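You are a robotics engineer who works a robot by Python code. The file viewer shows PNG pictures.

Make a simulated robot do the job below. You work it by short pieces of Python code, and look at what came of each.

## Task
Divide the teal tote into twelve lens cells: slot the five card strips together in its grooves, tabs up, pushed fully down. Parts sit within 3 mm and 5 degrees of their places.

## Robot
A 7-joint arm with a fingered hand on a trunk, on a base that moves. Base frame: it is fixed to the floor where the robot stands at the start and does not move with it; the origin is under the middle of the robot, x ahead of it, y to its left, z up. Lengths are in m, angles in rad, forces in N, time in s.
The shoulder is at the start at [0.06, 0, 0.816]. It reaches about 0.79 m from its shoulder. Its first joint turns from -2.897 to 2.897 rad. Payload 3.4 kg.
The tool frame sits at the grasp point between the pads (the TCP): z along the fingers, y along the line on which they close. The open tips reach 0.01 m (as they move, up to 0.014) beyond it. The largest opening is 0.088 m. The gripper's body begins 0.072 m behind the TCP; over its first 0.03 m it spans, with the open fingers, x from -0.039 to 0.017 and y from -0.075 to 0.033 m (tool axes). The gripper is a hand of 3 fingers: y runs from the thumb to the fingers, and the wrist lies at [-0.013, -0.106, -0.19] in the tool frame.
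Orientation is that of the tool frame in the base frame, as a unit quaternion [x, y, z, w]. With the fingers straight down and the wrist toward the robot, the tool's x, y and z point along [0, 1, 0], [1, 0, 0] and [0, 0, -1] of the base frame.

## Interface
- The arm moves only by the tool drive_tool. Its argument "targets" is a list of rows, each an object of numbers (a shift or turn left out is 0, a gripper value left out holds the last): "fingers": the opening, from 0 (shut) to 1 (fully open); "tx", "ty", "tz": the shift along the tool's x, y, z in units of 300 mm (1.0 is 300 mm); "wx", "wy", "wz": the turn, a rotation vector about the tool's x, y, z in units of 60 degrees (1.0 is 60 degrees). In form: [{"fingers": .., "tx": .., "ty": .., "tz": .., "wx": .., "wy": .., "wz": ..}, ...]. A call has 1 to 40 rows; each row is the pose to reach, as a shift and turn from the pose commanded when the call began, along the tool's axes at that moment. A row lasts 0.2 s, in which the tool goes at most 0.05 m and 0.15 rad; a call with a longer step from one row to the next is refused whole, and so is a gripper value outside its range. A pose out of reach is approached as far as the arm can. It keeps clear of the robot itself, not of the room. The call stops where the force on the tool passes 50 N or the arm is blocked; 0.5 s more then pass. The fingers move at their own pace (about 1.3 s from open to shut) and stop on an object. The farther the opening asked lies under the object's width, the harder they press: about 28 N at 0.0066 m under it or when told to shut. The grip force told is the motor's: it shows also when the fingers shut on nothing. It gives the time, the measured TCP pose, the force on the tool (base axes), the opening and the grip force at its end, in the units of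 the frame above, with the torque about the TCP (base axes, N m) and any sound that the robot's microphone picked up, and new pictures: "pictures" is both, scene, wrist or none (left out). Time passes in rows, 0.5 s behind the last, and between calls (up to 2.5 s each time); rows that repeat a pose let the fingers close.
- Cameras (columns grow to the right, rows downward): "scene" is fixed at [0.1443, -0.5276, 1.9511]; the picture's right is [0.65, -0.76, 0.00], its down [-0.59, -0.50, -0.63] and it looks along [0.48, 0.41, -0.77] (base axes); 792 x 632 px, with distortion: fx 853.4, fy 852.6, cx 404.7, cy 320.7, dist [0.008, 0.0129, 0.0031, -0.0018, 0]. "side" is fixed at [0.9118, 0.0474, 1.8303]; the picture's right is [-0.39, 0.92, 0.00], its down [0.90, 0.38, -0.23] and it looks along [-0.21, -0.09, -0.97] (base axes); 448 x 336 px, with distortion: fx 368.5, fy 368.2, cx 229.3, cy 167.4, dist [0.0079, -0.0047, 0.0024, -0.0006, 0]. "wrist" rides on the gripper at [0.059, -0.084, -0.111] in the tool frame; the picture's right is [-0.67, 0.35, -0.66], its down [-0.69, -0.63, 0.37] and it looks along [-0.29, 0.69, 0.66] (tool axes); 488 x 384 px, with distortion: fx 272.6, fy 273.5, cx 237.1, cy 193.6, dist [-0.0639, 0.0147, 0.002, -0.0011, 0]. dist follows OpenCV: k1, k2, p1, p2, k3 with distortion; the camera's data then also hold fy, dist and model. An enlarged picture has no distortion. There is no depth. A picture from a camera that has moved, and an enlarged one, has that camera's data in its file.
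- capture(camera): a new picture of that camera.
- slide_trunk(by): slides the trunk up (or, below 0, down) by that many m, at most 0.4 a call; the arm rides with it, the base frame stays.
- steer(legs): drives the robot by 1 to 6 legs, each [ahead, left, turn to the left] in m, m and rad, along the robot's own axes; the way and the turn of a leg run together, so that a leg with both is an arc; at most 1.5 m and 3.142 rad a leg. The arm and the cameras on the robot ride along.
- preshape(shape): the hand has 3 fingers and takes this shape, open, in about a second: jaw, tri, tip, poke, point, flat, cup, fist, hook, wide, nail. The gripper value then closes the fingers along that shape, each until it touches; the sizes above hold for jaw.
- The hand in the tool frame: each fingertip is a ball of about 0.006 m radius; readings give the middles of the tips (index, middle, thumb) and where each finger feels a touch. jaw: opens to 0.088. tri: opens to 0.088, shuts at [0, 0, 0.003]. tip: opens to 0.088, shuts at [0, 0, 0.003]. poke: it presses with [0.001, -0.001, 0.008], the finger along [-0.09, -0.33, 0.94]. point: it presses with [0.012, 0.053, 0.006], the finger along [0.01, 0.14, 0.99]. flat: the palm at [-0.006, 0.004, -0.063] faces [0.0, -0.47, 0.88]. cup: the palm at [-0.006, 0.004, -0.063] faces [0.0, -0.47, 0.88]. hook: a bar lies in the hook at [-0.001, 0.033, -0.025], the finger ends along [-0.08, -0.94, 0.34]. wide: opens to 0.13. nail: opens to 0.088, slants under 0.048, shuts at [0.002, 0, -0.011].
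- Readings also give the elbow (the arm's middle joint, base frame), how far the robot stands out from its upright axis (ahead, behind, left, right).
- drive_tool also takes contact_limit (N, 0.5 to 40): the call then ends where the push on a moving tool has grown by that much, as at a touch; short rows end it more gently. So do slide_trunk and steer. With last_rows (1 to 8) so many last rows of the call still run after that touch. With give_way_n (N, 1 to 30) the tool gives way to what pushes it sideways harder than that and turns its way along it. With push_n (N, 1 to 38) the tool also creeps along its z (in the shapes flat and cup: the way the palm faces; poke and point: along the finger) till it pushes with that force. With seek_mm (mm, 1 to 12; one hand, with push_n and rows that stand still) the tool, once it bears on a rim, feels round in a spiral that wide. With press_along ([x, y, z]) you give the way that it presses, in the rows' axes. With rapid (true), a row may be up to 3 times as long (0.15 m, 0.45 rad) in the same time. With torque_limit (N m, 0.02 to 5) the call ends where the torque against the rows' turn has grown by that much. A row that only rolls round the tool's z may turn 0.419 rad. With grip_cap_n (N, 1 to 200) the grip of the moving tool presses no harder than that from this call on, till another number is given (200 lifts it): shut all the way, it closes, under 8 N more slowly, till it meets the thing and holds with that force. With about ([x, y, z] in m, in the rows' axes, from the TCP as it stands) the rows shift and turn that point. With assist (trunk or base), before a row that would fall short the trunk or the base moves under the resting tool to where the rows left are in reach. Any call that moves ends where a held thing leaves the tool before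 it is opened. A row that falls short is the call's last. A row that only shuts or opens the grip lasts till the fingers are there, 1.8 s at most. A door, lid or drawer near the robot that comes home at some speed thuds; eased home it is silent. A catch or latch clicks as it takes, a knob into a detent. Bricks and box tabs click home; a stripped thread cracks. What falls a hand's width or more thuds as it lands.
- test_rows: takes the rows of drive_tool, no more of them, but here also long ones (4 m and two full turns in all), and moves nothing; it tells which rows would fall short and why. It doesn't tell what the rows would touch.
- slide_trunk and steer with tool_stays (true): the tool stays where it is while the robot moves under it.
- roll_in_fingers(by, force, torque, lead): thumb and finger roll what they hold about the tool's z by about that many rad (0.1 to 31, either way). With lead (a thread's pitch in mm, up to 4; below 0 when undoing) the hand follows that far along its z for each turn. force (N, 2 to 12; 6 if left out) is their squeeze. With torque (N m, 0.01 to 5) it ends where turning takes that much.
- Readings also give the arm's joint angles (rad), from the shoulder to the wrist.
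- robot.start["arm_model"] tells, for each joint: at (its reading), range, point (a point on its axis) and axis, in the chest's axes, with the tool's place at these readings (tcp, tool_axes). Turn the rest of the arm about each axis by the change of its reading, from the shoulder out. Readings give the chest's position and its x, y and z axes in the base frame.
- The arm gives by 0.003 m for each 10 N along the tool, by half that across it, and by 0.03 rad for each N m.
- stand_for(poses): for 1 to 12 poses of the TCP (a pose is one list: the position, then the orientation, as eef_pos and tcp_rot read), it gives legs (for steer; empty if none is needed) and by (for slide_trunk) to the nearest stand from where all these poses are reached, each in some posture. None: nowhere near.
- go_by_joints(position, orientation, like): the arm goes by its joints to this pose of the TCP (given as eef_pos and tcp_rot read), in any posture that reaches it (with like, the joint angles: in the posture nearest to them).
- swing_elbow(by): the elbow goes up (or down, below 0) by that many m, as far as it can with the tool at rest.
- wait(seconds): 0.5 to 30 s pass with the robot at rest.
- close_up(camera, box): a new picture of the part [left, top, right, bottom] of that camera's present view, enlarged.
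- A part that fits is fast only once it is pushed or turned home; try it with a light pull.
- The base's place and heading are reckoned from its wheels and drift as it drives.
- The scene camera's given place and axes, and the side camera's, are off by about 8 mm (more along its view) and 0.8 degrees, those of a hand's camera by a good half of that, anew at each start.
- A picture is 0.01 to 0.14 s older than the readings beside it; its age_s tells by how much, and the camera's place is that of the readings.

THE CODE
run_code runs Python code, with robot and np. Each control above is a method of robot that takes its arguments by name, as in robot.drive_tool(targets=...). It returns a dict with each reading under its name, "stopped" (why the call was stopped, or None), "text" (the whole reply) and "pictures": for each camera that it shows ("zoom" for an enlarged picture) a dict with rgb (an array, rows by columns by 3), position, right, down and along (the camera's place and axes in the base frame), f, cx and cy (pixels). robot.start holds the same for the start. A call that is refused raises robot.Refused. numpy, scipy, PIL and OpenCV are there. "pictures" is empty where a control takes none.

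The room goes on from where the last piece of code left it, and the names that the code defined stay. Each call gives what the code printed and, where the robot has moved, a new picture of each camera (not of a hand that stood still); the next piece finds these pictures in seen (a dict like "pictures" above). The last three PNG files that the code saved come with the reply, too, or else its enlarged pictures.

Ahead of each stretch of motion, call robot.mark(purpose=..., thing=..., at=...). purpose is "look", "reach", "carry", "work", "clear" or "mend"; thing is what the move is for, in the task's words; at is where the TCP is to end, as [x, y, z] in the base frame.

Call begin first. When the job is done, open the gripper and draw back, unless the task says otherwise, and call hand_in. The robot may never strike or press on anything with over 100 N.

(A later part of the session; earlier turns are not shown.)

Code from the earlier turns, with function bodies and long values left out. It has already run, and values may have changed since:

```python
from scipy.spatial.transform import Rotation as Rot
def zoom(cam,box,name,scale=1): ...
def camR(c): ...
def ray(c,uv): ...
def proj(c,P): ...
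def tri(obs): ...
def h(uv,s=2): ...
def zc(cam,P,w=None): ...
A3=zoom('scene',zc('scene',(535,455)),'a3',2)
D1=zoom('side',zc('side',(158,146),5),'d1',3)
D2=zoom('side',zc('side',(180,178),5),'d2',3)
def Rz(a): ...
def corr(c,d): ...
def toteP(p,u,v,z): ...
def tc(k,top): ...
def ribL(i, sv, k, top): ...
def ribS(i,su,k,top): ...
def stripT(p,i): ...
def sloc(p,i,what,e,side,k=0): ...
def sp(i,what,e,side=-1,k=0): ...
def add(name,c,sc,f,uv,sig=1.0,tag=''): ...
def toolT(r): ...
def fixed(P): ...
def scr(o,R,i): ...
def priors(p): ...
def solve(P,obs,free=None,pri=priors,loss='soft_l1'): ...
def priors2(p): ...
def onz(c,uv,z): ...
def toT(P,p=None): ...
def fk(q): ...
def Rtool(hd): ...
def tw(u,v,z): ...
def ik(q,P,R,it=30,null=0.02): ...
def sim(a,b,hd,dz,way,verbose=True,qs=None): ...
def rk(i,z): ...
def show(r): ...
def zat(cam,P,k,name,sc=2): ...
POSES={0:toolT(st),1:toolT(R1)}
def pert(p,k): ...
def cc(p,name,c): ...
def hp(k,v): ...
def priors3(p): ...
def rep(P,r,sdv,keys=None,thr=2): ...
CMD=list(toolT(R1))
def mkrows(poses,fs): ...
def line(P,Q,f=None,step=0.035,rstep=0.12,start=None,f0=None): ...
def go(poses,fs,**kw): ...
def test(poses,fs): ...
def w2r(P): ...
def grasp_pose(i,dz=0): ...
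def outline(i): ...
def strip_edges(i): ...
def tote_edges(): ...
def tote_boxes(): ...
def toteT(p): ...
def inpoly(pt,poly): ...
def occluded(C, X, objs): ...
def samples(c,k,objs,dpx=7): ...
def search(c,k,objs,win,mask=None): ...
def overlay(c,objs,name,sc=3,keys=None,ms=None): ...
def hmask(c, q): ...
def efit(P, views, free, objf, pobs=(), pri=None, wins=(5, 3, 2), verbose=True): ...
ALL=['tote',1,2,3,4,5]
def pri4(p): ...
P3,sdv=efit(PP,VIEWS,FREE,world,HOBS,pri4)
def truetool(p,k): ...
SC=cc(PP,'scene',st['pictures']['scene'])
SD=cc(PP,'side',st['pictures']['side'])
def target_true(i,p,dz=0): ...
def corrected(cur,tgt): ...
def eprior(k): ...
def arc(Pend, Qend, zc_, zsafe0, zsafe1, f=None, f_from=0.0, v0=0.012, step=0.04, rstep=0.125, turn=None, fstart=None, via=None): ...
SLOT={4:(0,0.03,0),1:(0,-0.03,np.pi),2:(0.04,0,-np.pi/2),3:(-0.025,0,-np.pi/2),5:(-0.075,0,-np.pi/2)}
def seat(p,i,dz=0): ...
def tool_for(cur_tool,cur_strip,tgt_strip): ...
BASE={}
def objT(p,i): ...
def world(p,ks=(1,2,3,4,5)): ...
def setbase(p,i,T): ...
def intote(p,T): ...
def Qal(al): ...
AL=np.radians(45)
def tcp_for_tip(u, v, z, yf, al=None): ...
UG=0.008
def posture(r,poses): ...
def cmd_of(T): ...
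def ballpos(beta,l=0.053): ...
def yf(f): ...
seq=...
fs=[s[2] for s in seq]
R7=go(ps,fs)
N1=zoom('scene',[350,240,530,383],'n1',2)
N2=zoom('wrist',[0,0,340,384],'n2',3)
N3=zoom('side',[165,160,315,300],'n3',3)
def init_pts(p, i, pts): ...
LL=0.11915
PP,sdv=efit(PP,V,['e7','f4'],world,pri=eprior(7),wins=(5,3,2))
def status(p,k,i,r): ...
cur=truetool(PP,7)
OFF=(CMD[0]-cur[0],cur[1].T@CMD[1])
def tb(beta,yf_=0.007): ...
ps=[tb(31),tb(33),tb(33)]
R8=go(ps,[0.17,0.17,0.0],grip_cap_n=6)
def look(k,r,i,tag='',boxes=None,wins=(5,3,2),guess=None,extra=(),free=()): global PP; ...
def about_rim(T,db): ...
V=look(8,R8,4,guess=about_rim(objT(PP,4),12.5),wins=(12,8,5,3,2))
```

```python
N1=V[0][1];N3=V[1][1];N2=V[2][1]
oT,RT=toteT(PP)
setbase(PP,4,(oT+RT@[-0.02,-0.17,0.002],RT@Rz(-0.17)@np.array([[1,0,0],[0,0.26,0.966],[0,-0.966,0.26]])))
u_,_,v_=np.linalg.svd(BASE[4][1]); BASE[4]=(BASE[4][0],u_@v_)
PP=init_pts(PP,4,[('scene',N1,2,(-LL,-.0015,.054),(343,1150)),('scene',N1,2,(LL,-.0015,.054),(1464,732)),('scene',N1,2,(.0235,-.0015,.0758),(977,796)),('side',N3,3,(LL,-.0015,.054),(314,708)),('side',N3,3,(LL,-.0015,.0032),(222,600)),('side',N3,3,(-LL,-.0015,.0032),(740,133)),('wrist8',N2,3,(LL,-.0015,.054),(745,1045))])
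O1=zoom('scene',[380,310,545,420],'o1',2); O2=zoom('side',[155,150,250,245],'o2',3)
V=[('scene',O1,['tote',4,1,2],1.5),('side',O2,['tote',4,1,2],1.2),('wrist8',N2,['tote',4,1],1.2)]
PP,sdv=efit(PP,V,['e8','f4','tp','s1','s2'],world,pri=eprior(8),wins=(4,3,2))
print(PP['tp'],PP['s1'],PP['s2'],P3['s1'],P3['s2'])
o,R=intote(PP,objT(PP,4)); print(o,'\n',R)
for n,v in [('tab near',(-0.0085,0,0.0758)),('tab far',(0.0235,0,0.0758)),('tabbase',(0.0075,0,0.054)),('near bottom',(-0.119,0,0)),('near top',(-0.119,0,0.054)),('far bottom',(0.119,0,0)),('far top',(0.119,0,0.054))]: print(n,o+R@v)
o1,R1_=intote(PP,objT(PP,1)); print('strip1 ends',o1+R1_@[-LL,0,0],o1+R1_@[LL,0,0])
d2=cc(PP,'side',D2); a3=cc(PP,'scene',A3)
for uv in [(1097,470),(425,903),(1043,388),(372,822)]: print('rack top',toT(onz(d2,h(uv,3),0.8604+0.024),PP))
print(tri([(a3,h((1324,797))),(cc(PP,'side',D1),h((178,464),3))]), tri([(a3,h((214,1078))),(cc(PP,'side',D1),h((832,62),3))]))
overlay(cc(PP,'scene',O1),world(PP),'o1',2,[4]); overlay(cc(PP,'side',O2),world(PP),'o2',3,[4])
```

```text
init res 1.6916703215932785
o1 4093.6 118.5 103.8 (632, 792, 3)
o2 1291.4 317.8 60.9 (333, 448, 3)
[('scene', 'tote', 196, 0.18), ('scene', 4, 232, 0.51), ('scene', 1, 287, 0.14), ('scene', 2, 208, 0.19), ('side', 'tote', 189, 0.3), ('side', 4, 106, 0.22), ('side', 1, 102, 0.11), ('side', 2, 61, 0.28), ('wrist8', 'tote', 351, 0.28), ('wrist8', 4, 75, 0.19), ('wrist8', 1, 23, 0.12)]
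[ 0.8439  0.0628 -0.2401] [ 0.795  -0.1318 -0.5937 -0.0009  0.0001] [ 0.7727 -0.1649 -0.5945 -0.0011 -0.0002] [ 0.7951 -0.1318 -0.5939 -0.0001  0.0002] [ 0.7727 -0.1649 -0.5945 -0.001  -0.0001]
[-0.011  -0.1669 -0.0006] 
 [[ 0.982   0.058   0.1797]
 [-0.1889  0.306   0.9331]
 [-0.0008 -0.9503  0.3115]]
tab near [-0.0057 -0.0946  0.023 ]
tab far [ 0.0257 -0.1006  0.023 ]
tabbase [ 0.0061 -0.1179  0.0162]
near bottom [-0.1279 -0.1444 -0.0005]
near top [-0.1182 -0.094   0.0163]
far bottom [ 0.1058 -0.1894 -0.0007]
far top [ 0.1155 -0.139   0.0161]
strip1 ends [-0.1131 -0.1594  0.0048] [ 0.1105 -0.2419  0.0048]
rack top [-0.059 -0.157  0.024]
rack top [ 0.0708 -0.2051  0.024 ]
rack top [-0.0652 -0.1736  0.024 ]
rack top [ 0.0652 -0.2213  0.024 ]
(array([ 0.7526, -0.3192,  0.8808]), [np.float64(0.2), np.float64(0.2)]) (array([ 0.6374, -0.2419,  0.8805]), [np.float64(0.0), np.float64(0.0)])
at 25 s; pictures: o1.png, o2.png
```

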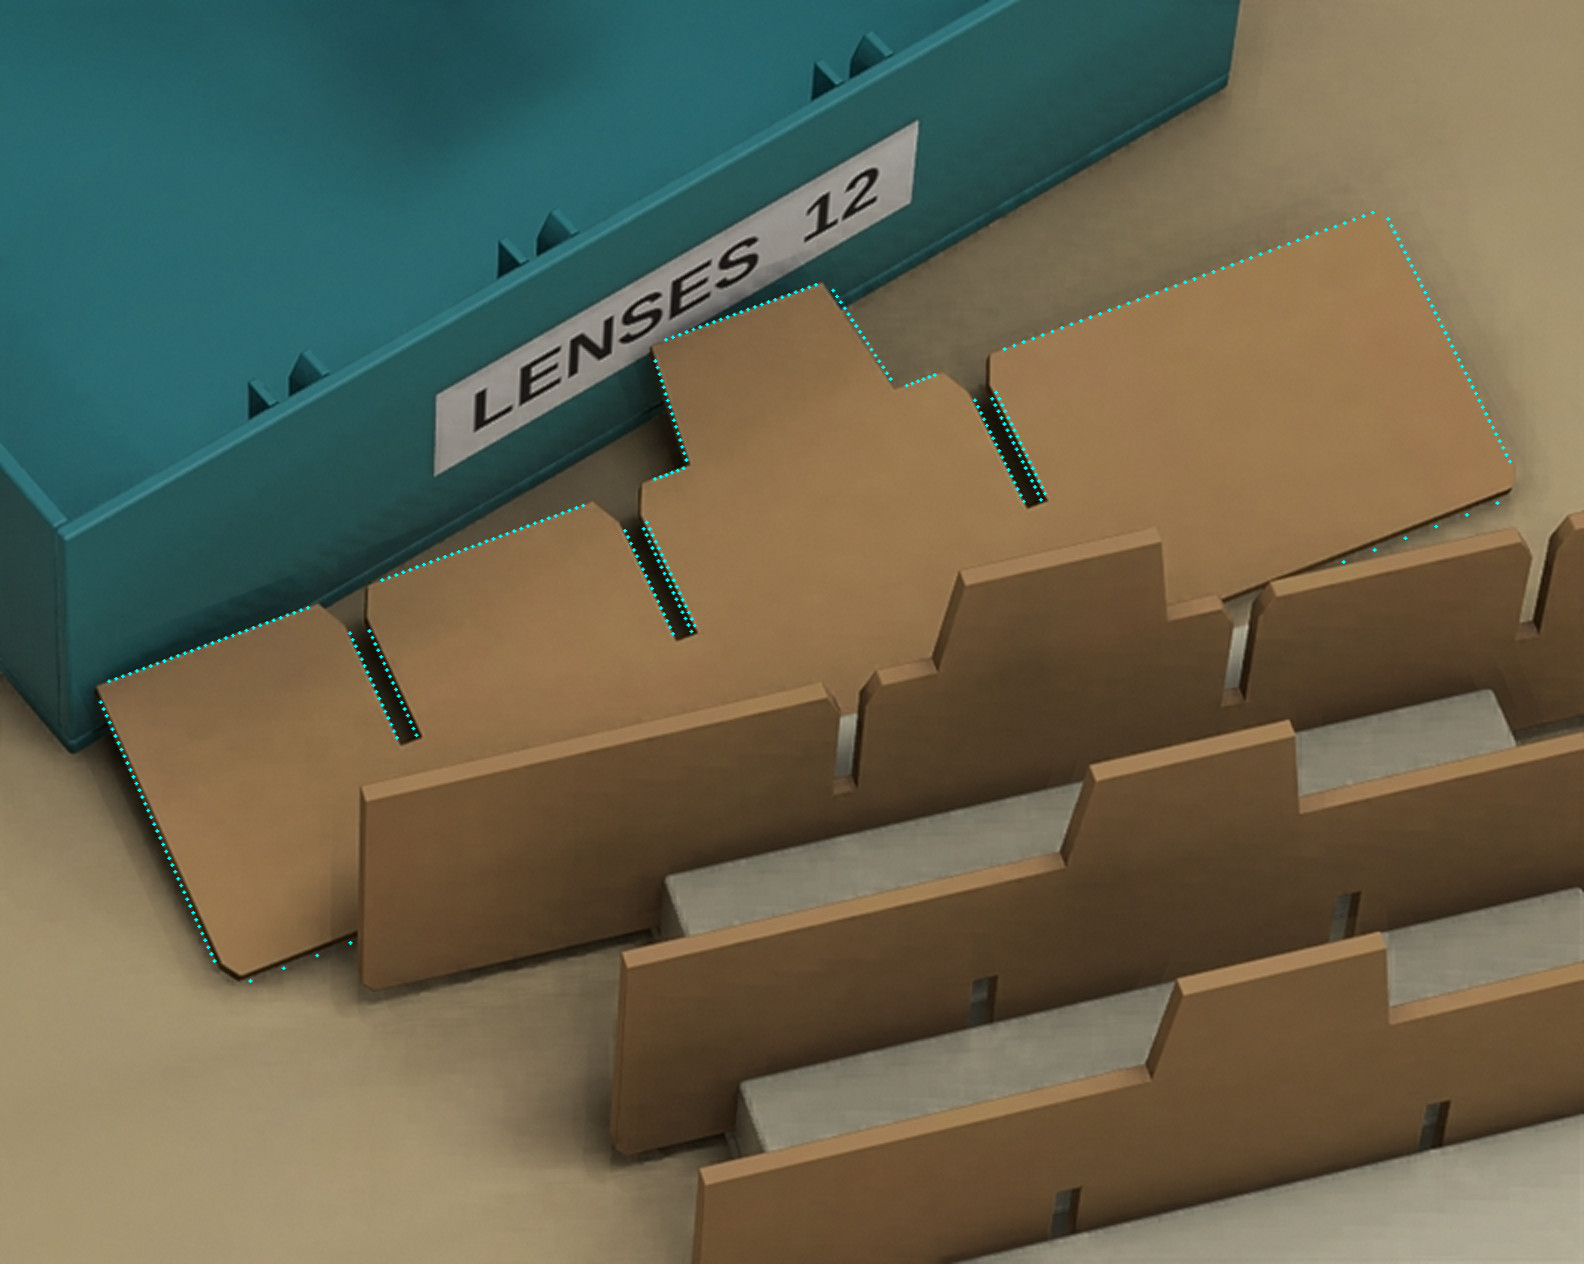

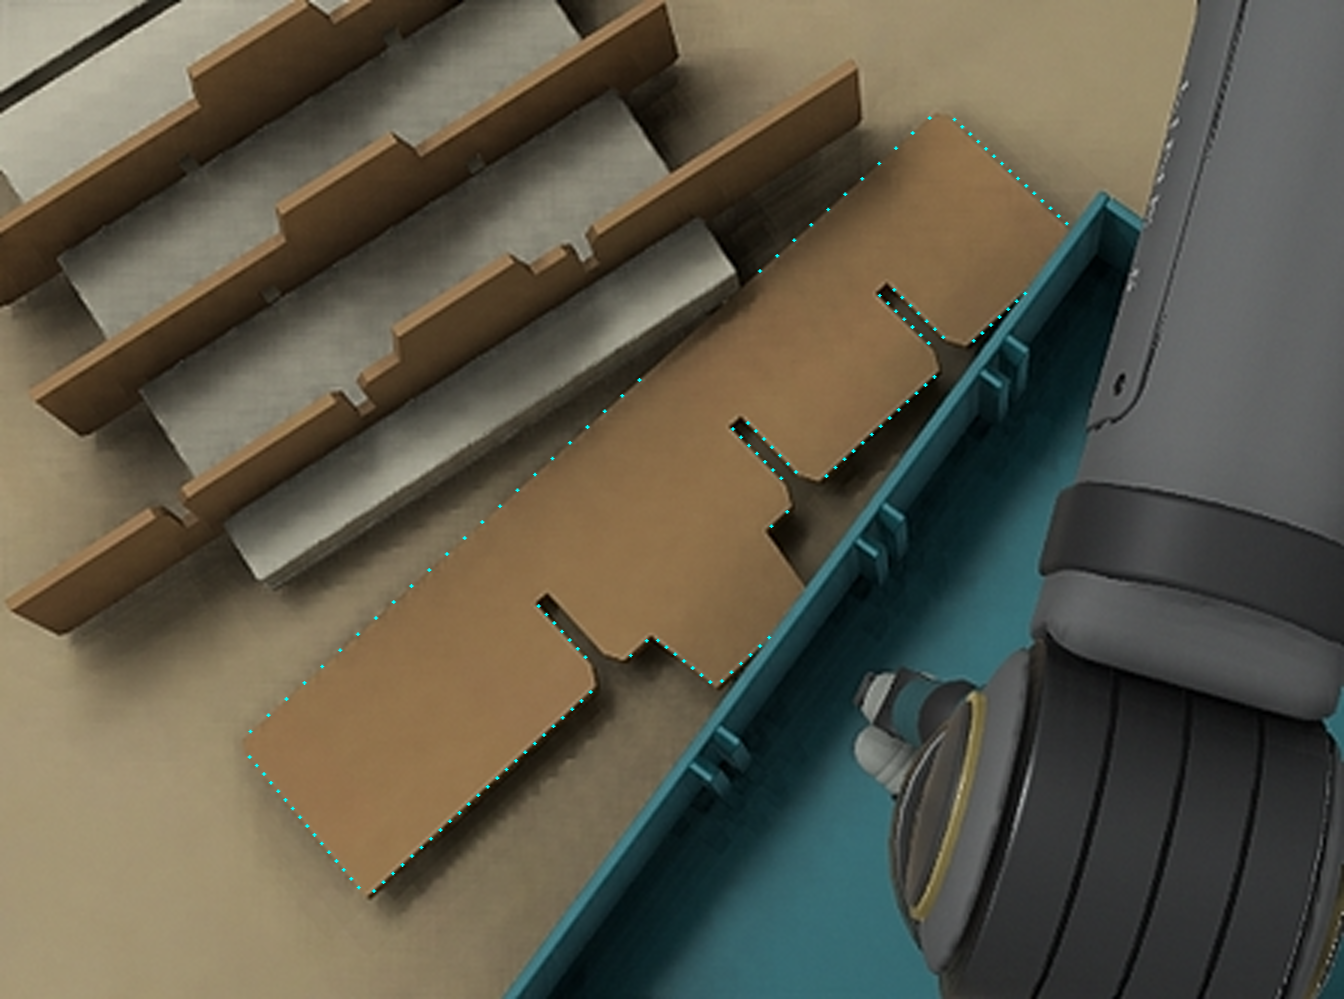

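```python
o,R=truetool(PP,8); m1,m2=cc(PP,'scene',N1),cc(PP,'wrist8',N2)
for n,a,b in [('PIP',(617,360),(843,581)),('DIP',(685,451),(760,651)),('thumbIP',(738,412),(751,748)),('thumbMCP',(728,268),(855,783)),('thumbCMC',(625,88),(1118,665)),('MCP',(532,180),(1040,460))]:
    X,e=tri([(m1,h(a)),(m2,h(b,3))]); print(n,'tool',R.T@(X-o),e)
# refit the leaning strip with its lower edge on the table
o_,R_=objT(PP,4); setbase(PP,4,(o_+[0,0,0.002],R_))
def pri5(p): 
    o_,R_=objT(p,4); return np.array([((o_+R_@[e*LL,0.0015,0])[2]-p['zt'][0])/0.0002 for e in(-1,1)])
PP,sdv=efit(PP,V,['f4'],world,pri=pri5,wins=(4,3,2))
o,R=intote(PP,objT(PP,4)); print(o,'\n',R)
for n,v in [('tab near',(-0.0085,0,0.0758)),('near top',(-0.119,0,0.054)),('far top',(0.119,0,0.054))]: print(n,o+R@v)
overlay(cc(PP,'scene',O1),world(PP),'o1',2,[4])
```

```text
PIP tool [ 0.0132  0.0134 -0.0285] [np.float64(0.0), np.float64(0.0)]
DIP tool [ 0.0116  0.0057 -0.0086] [np.float64(0.1), np.float64(0.1)]
thumbIP tool [ 0.008  -0.0164 -0.0146] [np.float64(0.3), np.float64(0.3)]
thumbMCP tool [ 0.0048 -0.0287 -0.041 ] [np.float64(0.8), np.float64(0.8)]
thumbCMC tool [ 0.006 -0.023 -0.078] [np.float64(0.7), np.float64(0.7)]
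MCP tool [ 0.0091  0.0266 -0.0642] [np.float64(0.9), np.float64(0.9)]
[('scene', 'tote', 196, 0.18), ('scene', 4, 229, 0.46), ('scene', 1, 287, 0.14), ('scene', 2, 208, 0.19), ('side', 'tote', 189, 0.29), ('side', 4, 107, 0.29), ('side', 1, 102, 0.11), ('side', 2, 61, 0.28), ('wrist8', 'tote', 351, 0.28), ('wrist8', 4, 73, 0.84), ('wrist8', 1, 23, 0.12)]
[-0.0108 -0.1675  0.0014] 
 [[ 0.982   0.0515  0.1815]
 [-0.1887  0.2709  0.9439]
 [-0.0006 -0.9612  0.2757]]
tab near [-0.0054 -0.0944  0.0223]
near top [-0.1178 -0.0941  0.0163]
far top [ 0.1159 -0.139   0.0162]
at 25 s; pictures: o1.png
```

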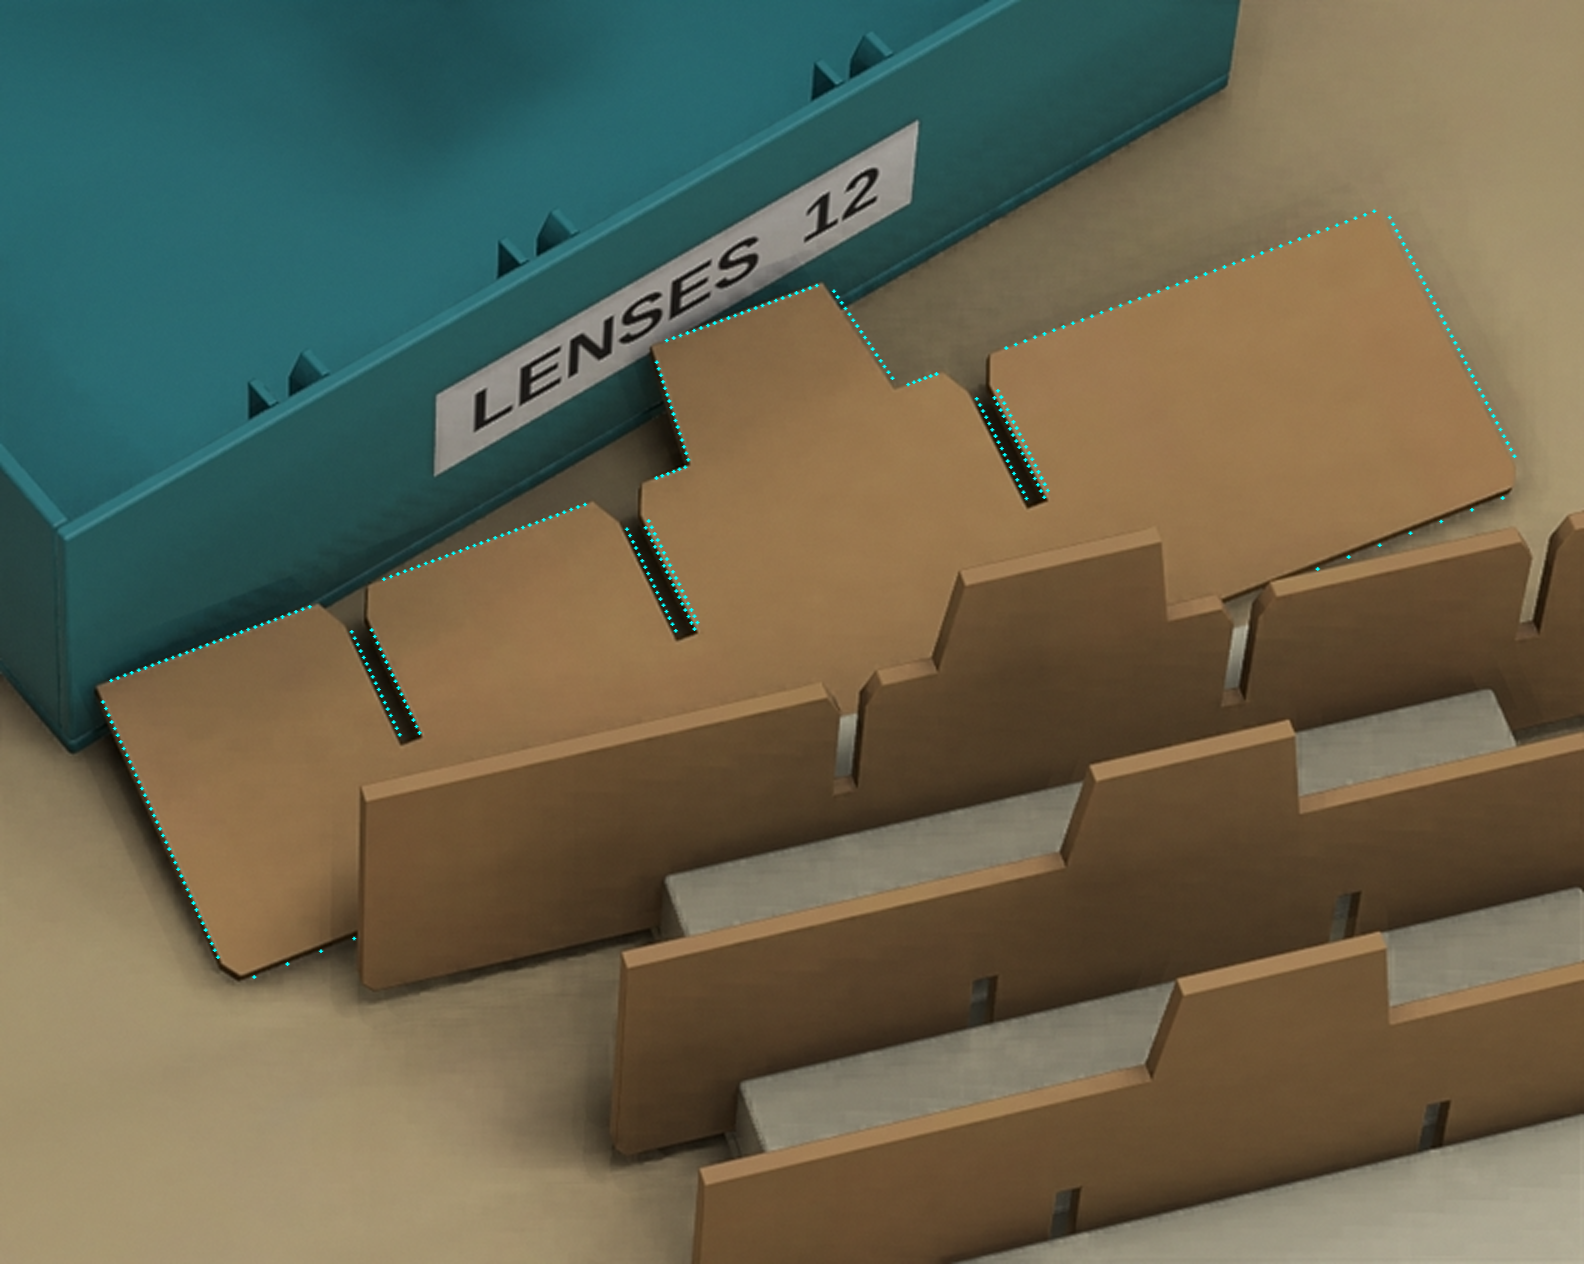

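```python
ZG=0.047
SLOT[1]=(0,0.03,np.pi); SLOT[4]=(0,-0.03,0)
cur=truetool(PP,8); OFF=(CMD[0]-cur[0],cur[1].T@CMD[1]); print(OFF[0])
Pt,Qt=target_true(1,PP,0.05); P,Q=Pt+[-0.001,-0.0015,0.0005],Qt
def sm(t): t=np.clip(t,0,1); return 3*t*t-2*t**3
n=27; ps=[]; y0=PP['tp'][2]+np.pi/2; y1=PP['s1'][2]-np.pi/2; o0_=CMD[0].copy()
Rres=Qal(AL).T@CMD[1]
for t in np.arange(1,n+1)/n:
    s=0.8*t+0.2*sm(t); al=AL*(1-sm(t/0.8)); 
    Rk=Rz((y1-y0)*s)@Qal(al)@Rot.from_rotvec(Rot.from_matrix(Rres).as_rotvec()*(1-s)).as_matrix()
    X=o0_+(P-o0_)*sm(t); X[2]+=0.03*np.sin(np.pi*t)**0.7 if t<1 else 0
    ps.append((X,Rk))
print(max(np.linalg.norm(Rot.from_matrix(b[1]@a[1].T).as_rotvec()) for a,b in zip([CMD]+ps,ps)))
fs=[0.2]*n
```

```text
[-0.0006 -0.0018  0.0005]
0.15144167659861255
at 25 s; pictures: none, as the robot has not moved
```

```python
n=29; ps=[]
for t in np.arange(1,n+1)/n:
    s=0.8*t+0.2*sm(t); al=AL*(1-sm(t/0.8)); 
    Rk=Rz((y1-y0)*s)@Qal(al)@Rot.from_rotvec(Rot.from_matrix(Rres).as_rotvec()*(1-s)).as_matrix()
    X=o0_+(P-o0_)*sm(t); X[2]+=0.03*np.sin(np.pi*t)**0.7 if t<1 else 0
    ps.append((X,Rk))
fs=[0.2]*n
print(Rot.from_matrix(ps[-1][1]@Q.T).as_rotvec())
print(max(np.linalg.norm(Rot.from_matrix(b[1]@a[1].T).as_rotvec()) for a,b in zip([CMD]+ps,ps)))
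test(ps,fs); posture(R8,ps)
print(mkrows(ps,fs)[-6:])
```

```text
[0.     0.     0.0017]
0.1409902033619748
would fall short: row 26, 27, 28, 29 (row 26: joint 6, 7 at its end (1 is at the shoulder); short by 0.002 m and 1.047 rad; another posture of the arm reaches the last pose; with assist the robot looks for a place from which the rows are in reach)
fingertips at the last pose, as now bent (base frame): [[0.794, -0.135, 0.959], [0.783, -0.127, 0.959], [0.794, -0.127, 0.96]]
[-0.49  0.95 -0.28  0.66  0.11  1.6  -1.11] 0.0000 elbow [-0.265 -0.116  0.277] wrist [0.024 0.001 0.303] 0.563
[-0.46  0.98 -0.29  0.6   0.13  1.64 -1.02] 0.0000 elbow [-0.26  -0.119  0.271] wrist [ 0.029 -0.005  0.308] 0.566
[-0.44  0.99 -0.29  0.56  0.16  1.66 -0.93] 0.0000 elbow [-0.257 -0.123  0.269] wrist [ 0.033 -0.014  0.313] 0.568
[-0.43  0.97 -0.3   0.58  0.18  1.65 -0.84] 0.0000 elbow [-0.256 -0.127  0.273] wrist [ 0.036 -0.025  0.317] 0.567
[-0.42  0.94 -0.31  0.64  0.21  1.62 -0.75] 0.0000 elbow [-0.26  -0.132  0.282] wrist [ 0.036 -0.038  0.321] 0.564
[-0.41  0.88 -0.32  0.72  0.23  1.56 -0.67] 0.0000 elbow [-0.266 -0.137  0.294] wrist [ 0.034 -0.053  0.325] 0.559
[-0.41  0.82 -0.33  0.82  0.25  1.5  -0.58] 0.0000 elbow [-0.274 -0.142  0.308] wrist [ 0.029 -0.068  0.329] 0.551
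[-0.42  0.75 -0.35  0.93  0.27  1.42 -0.49] 0.0000 elbow [-0.284 -0.146  0.322] wrist [ 0.022 -0.083  0.332] 0.542
[-0.43  0.68 -0.38  1.04  0.28  1.34 -0.4 ] 0.0000 elbow [-0.296 -0.15   0.336] wrist [ 0.012 -0.096  0.334] 0.530
[-0.45  0.62 -0.41  1.14  0.28  1.26 -0.31] 0.0000 elbow [-0.308 -0.153  0.348] wrist [ 0.001 -0.108  0.336] 0.518
[-0.48  0.55 -0.45  1.25  0.27  1.17 -0.2 ] 0.0000 elbow [-0.321 -0.155  0.359] wrist [-0.012 -0.118  0.337] 0.505
[-0.53  0.49 -0.5   1.34  0.25  1.09 -0.08] 0.0000 elbow [-0.335 -0.157  0.369] wrist [-0.025 -0.125  0.337] 0.491
[-0.58  0.44 -0.55  1.43  0.21  1.01  0.06] 0.0000 elbow [-0.347 -0.158  0.376] wrist [-0.038 -0.129  0.337] 0.478
[-0.65  0.4  -0.6   1.5   0.14  0.95  0.21] 0.0000 elbow [-0.359 -0.158  0.382] wrist [-0.051 -0.13   0.336] 0.466
[-0.72  0.37 -0.67  1.56  0.07  0.9   0.39] 0.0000 elbow [-0.368 -0.157  0.386] wrist [-0.062 -0.128  0.334] 0.456
[-0.8   0.36 -0.73  1.6  -0.02  0.87  0.57] 0.0000 elbow [-0.376 -0.154  0.389] wrist [-0.07  -0.124  0.331] 0.449
[-0.87  0.36 -0.8   1.63 -0.1   0.87  0.76] 0.0000 elbow [-0.381 -0.149  0.389] wrist [-0.076 -0.119  0.328] 0.444
[-0.93  0.38 -0.85  1.64 -0.16  0.89  0.93] 0.0000 elbow [-0.383 -0.142  0.388] wrist [-0.078 -0.112  0.325] 0.442
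[-0.98  0.41 -0.9   1.63 -0.2   0.92  1.08] 0.0000 elbow [-0.382 -0.134  0.384] wrist [-0.077 -0.105  0.322] 0.443
[-1.    0.45 -0.94  1.61 -0.21  0.98  1.2 ] 0.0000 elbow [-0.379 -0.124  0.379] wrist [-0.073 -0.098  0.319] 0.447
[-1.01  0.51 -0.97  1.57 -0.2   1.04  1.3 ] 0.0000 elbow [-0.374 -0.114  0.372] wrist [-0.067 -0.093  0.316] 0.454
[-0.99  0.56 -0.98  1.52 -0.18  1.11  1.39] 0.0000 elbow [-0.366 -0.106  0.364] wrist [-0.058 -0.089  0.314] 0.462
[-0.96  0.62 -0.99  1.47 -0.14  1.19  1.46] 0.0000 elbow [-0.357 -0.099  0.355] wrist [-0.048 -0.088  0.311] 0.471
[-0.93  0.67 -0.99  1.41 -0.1   1.27  1.52] 0.0000 elbow [-0.347 -0.095  0.346] wrist [-0.036 -0.088  0.31 ] 0.480
[-0.89  0.72 -0.99  1.35 -0.06  1.35  1.59] 0.0000 elbow [-0.336 -0.093  0.337] wrist [-0.025 -0.089  0.308] 0.490
[-0.85  0.77 -0.99  1.29 -0.02  1.43  1.65] 0.0000 elbow [-0.325 -0.092  0.328] wrist [-0.013 -0.091  0.305] 0.499
[-0.8   0.81 -0.99  1.22  0.02  1.51  1.72] 0.0000 elbow [-0.314 -0.092  0.319] wrist [-0.002 -0.093  0.302] 0.508
[-0.76  0.86 -0.99  1.16  0.05  1.58  1.79] 0.0000 elbow [-0.304 -0.093  0.31 ] wrist [ 0.009 -0.095  0.298] 0.516
[-0.72  0.9  -0.98  1.1   0.1   1.65  1.86] 0.0000 elbow [-0.294 -0.096  0.3  ] wrist [ 0.019 -0.098  0.292] 0.523
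[{'fingers': 0.2, 'tx': 0.04138652518963846, 'ty': -0.3972010579961858, 'tz': 0.2392539417410633, 'wx': -0.08261396608668184, 'wy': 1.0777511633118686, 'wz': 2.6189774884209145}, {'fingers': 0.2, 'tx': 0.042723602981104725, 'ty': -0.4016641348834312, 'tz': 0.2535886410743387, 'wx': -0.021360668372931605, 'wy': 1.1162676236504414, 'wz': 2.714265866088096}, {'fingers': 0.2, 'tx': 0.04383706253418497, 'ty': -0.4033834454580985, 'tz': 0.26710225813811644, 'wx': -0.04104358313823704, 'wy': -1.1276142789096124, 'wz': -2.7436072957076583}, {'fingers': 0.2, 'tx': 0.04470777635724732, 'ty': -0.4019662838677631, 'tz': 0.2798492657585118, 'wx': -0.0982745046784924, 'wy': -1.0903559643476604, 'wz': -2.6546874868602037}, {'fingers': 0.2, 'tx': 0.04532213147113306, 'ty': -0.3966859577871188, 'tz': 0.29222136756288813, 'wx': -0.1498804202494069, 'wy': -1.0542173250206326, 'wz': -2.5684125397931568}, {'fingers': 0.2, 'tx': 0.04572632100505213, 'ty': -0.38319361766795934, 'tz': 0.3082676098607516, 'wx': -0.1963035662856715, 'wy': -1.019402302366638, 'wz': -2.485275596882628}]
at 25 s; pictures: scene, wrist, side
```

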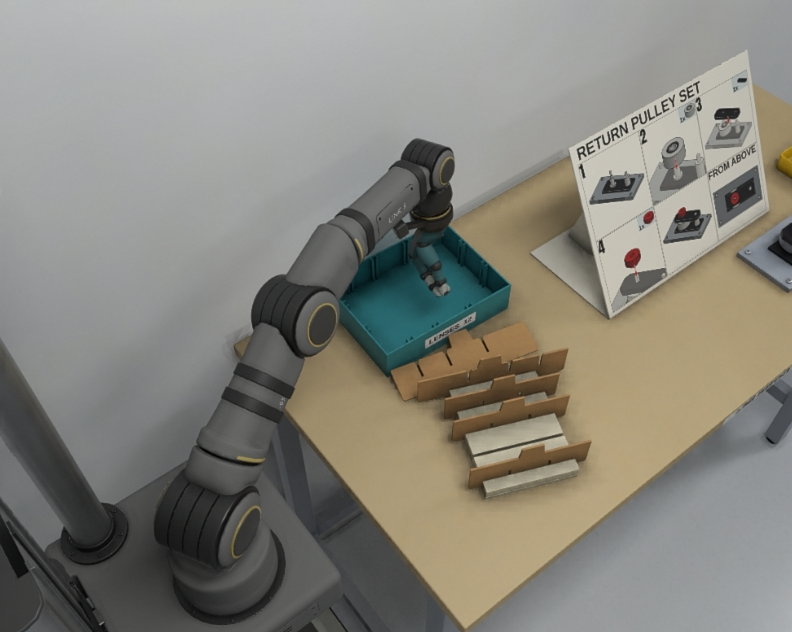

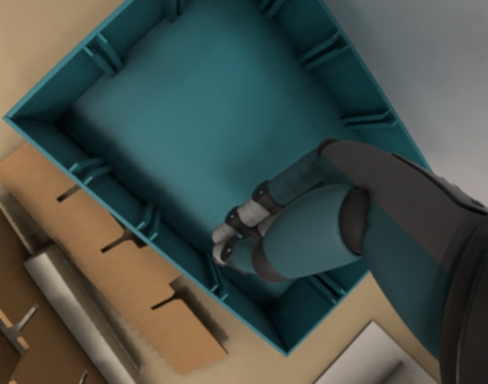

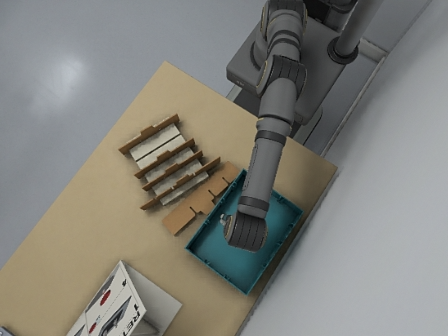

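```python
def mkrows(poses,fs):
    o,R=CMD; rows=[]; wp=np.zeros(3)
    for (P,Q),f in zip(poses,fs):
        t=R.T@(P-o)/0.3; w=Rot.from_matrix(R.T@Q).as_rotvec(); nw=np.linalg.norm(w)
        if nw>1e-6:
            w2=w-2*np.pi*w/nw
            if np.linalg.norm(w2-wp)<np.linalg.norm(w-wp): w=w2
        wp=w; w=w/(np.pi/3)
        rows.append(dict(fingers=float(f),tx=float(t[0]),ty=float(t[1]),tz=float(t[2]),wx=float(w[0]),wy=float(w[1]),wz=float(w[2])))
    return rows
W_=np.array([[r_['wx'],r_['wy'],r_['wz']] for r_ in mkrows(ps,fs)])*np.pi/3; print(np.linalg.norm(np.diff(W_,axis=0),axis=1))
test(ps,fs)
```

```text
[0.1042 0.1095 0.1146 0.1195 0.1241 0.1282 0.1318 0.1348 0.1374 0.1394 0.1409 0.1418 0.1423 0.1423 0.1419 0.141  0.1398 0.1383 0.1364 0.1344 0.1321 0.1299
 0.1278 0.1253 0.1224 0.1193 0.1158 0.1119]
every row is in reach
fingertips at the last pose, as now bent (base frame): [[0.794, -0.135, 0.959], [0.783, -0.127, 0.959], [0.794, -0.127, 0.96]]
at 25 s; pictures: scene, wrist, side
```

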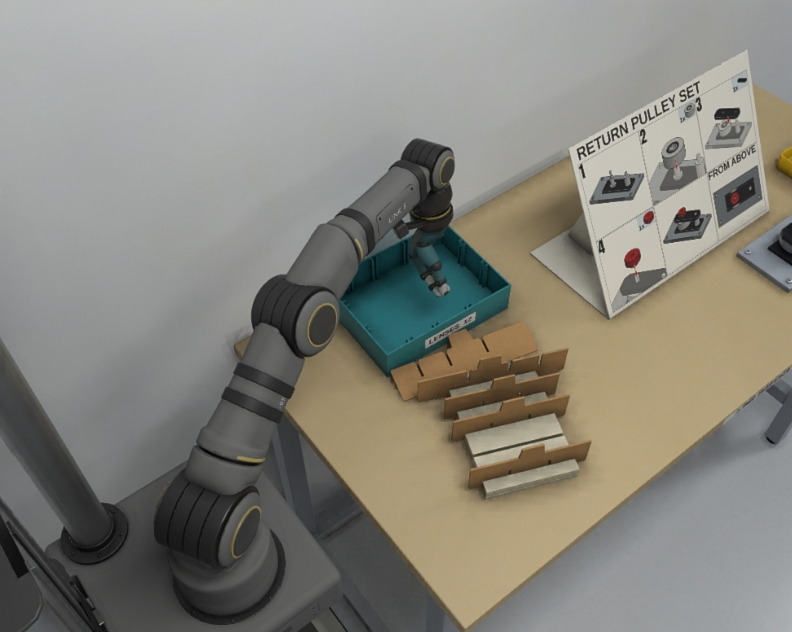

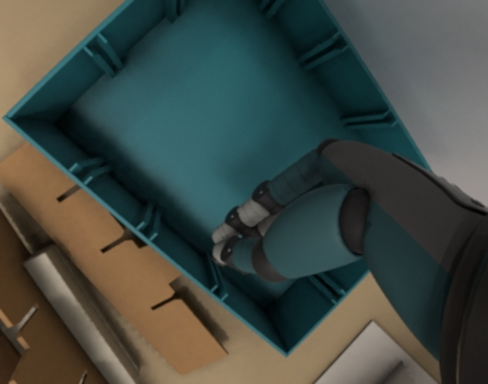

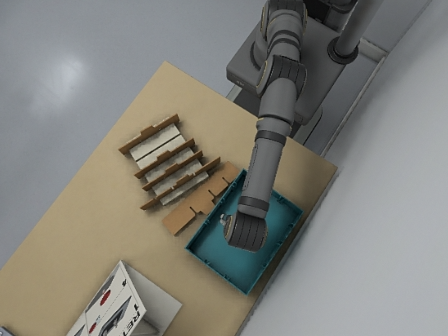

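```python
robot.mark(purpose='reach',thing='long card strip',at=list(target_true(1,PP)[0]))
R9=go(ps,fs)
def locate(k,r,keys,free=(),wins=(8,5,3,2),e0=None):
    global PP
    POSES[k]=toolT(r); PP['e%d'%k]=np.zeros(6) if e0 is None else e0.copy()
    b=zoom('wrist',[0,0,350,384],'n2',3); b2=zoom('wrist',[0,130,300,384],'n4',3); d=zat('side',POSES[k][0]+[0,0,0.02],3.5,'n3',3)
    V=[('wrist%d'%k,b,keys,1.2),('wrist%d'%k,b2,keys,1.2),('side',d,keys,1.2)]
    PP,sdv=efit(PP,V,['e%d'%k]+list(free),world,pri=eprior(k),wins=wins)
    print('e',PP['e%d'%k],sdv['e%d'%k]); overlay(cc(PP,'wrist%d'%k,b),world(PP),'n2',3,keys)
    return V
V=locate(9,R9,ALL); status(PP,9,1,R9)
```

```text
{'stopped': None, 'time_s': 31.1, 'eef_pos': [0.7913, -0.1309, 0.9614], 'tcp_rot': [0.957, -0.291, 0.0, 0.001], 'force': [-1.0, 1.5, 0.3], 'ft_torque': [-0.02, 0.0, 0.04], 'gripper_width': 0.0187, 'gripper_force': 0.1, 'fingertips': [[0.0058, 0.0148, 0.0035], [-0.0094, 0.0149, 0.003], [-0.0002, -0.0153, 0.0021]], 'joint angles': [-0.724, 0.92, -1.009, 1.093, 0.122, 1.649, 1.841], 'elbow': [0.5363, 0.0396, 1.1579], 'robot x, y, heading': [0.2769, -0.0348, -0.196], 'chest position': [0.2755, -0.0315, 1.0134]}
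["joints allow a turn about the tool's z of: [0.349, -1.745]"]
meas-cmd [ 0.8767  0.5112 -1.316 ] [-1.9125  0.5832  1.6032]
n2 258.1 258.2 195.7 (385, 488, 3)
n4 393.4 377.9 96.4 (385, 488, 3)
n3 1276.1 402.6 140.3 (333, 448, 3)
[('wrist9', 1, 82, 0.17), ('wrist9', 2, 33, 0.39), ('wrist9', 3, 23, 0.25), ('wrist9', 4, 45, 1.02), ('wrist9', 5, 27, 0.65), ('wrist9', 1, 143, 0.21), ('wrist9', 2, 67, 0.31), ('wrist9', 3, 37, 0.21), ('wrist9', 4, 47, 1.14), ('wrist9', 5, 13, 0.34), ('side', 'tote', 82, 0.27), ('side', 1, 59, 0.11), ('side', 2, 50, 0.26), ('side', 3, 64, 0.2), ('side', 4, 6, 0.21), ('side', 5, 33, 0.1)]
e [-0.0004  0.001   0.     -0.0037  0.0038  0.006 ] [0.0002 0.0001 0.0002 0.0016 0.0018 0.0008]
strip in tote [-0.0013 -0.2007  0.0048] 
 [[ 0.9381  0.3463  0.0004]
 [-0.3463  0.9381  0.0008]
 [-0.0001 -0.0009  1.    ]]
tool axes in strip
 [[ 1.      0.0094 -0.0004]
 [ 0.0093 -0.9999 -0.0063]
 [-0.0005  0.0063 -1.    ]] 
tcp in strip [-0.0051 -0.001   0.0962]  tcp in tote [-0.0063 -0.1998  0.101 ]
tip in strip [ 0.0009 -0.0158  0.0928] tote [-0.0059 -0.2157  0.0976]
tip in strip [-0.0143 -0.016   0.0933] tote [-0.0202 -0.2107  0.0981]
tip in strip [-0.0054  0.0142  0.094 ] tote [-0.0014 -0.1854  0.0988]
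at 31 s; pictures: scene, wrist, side, n4.png, n3.png, n2.png
```

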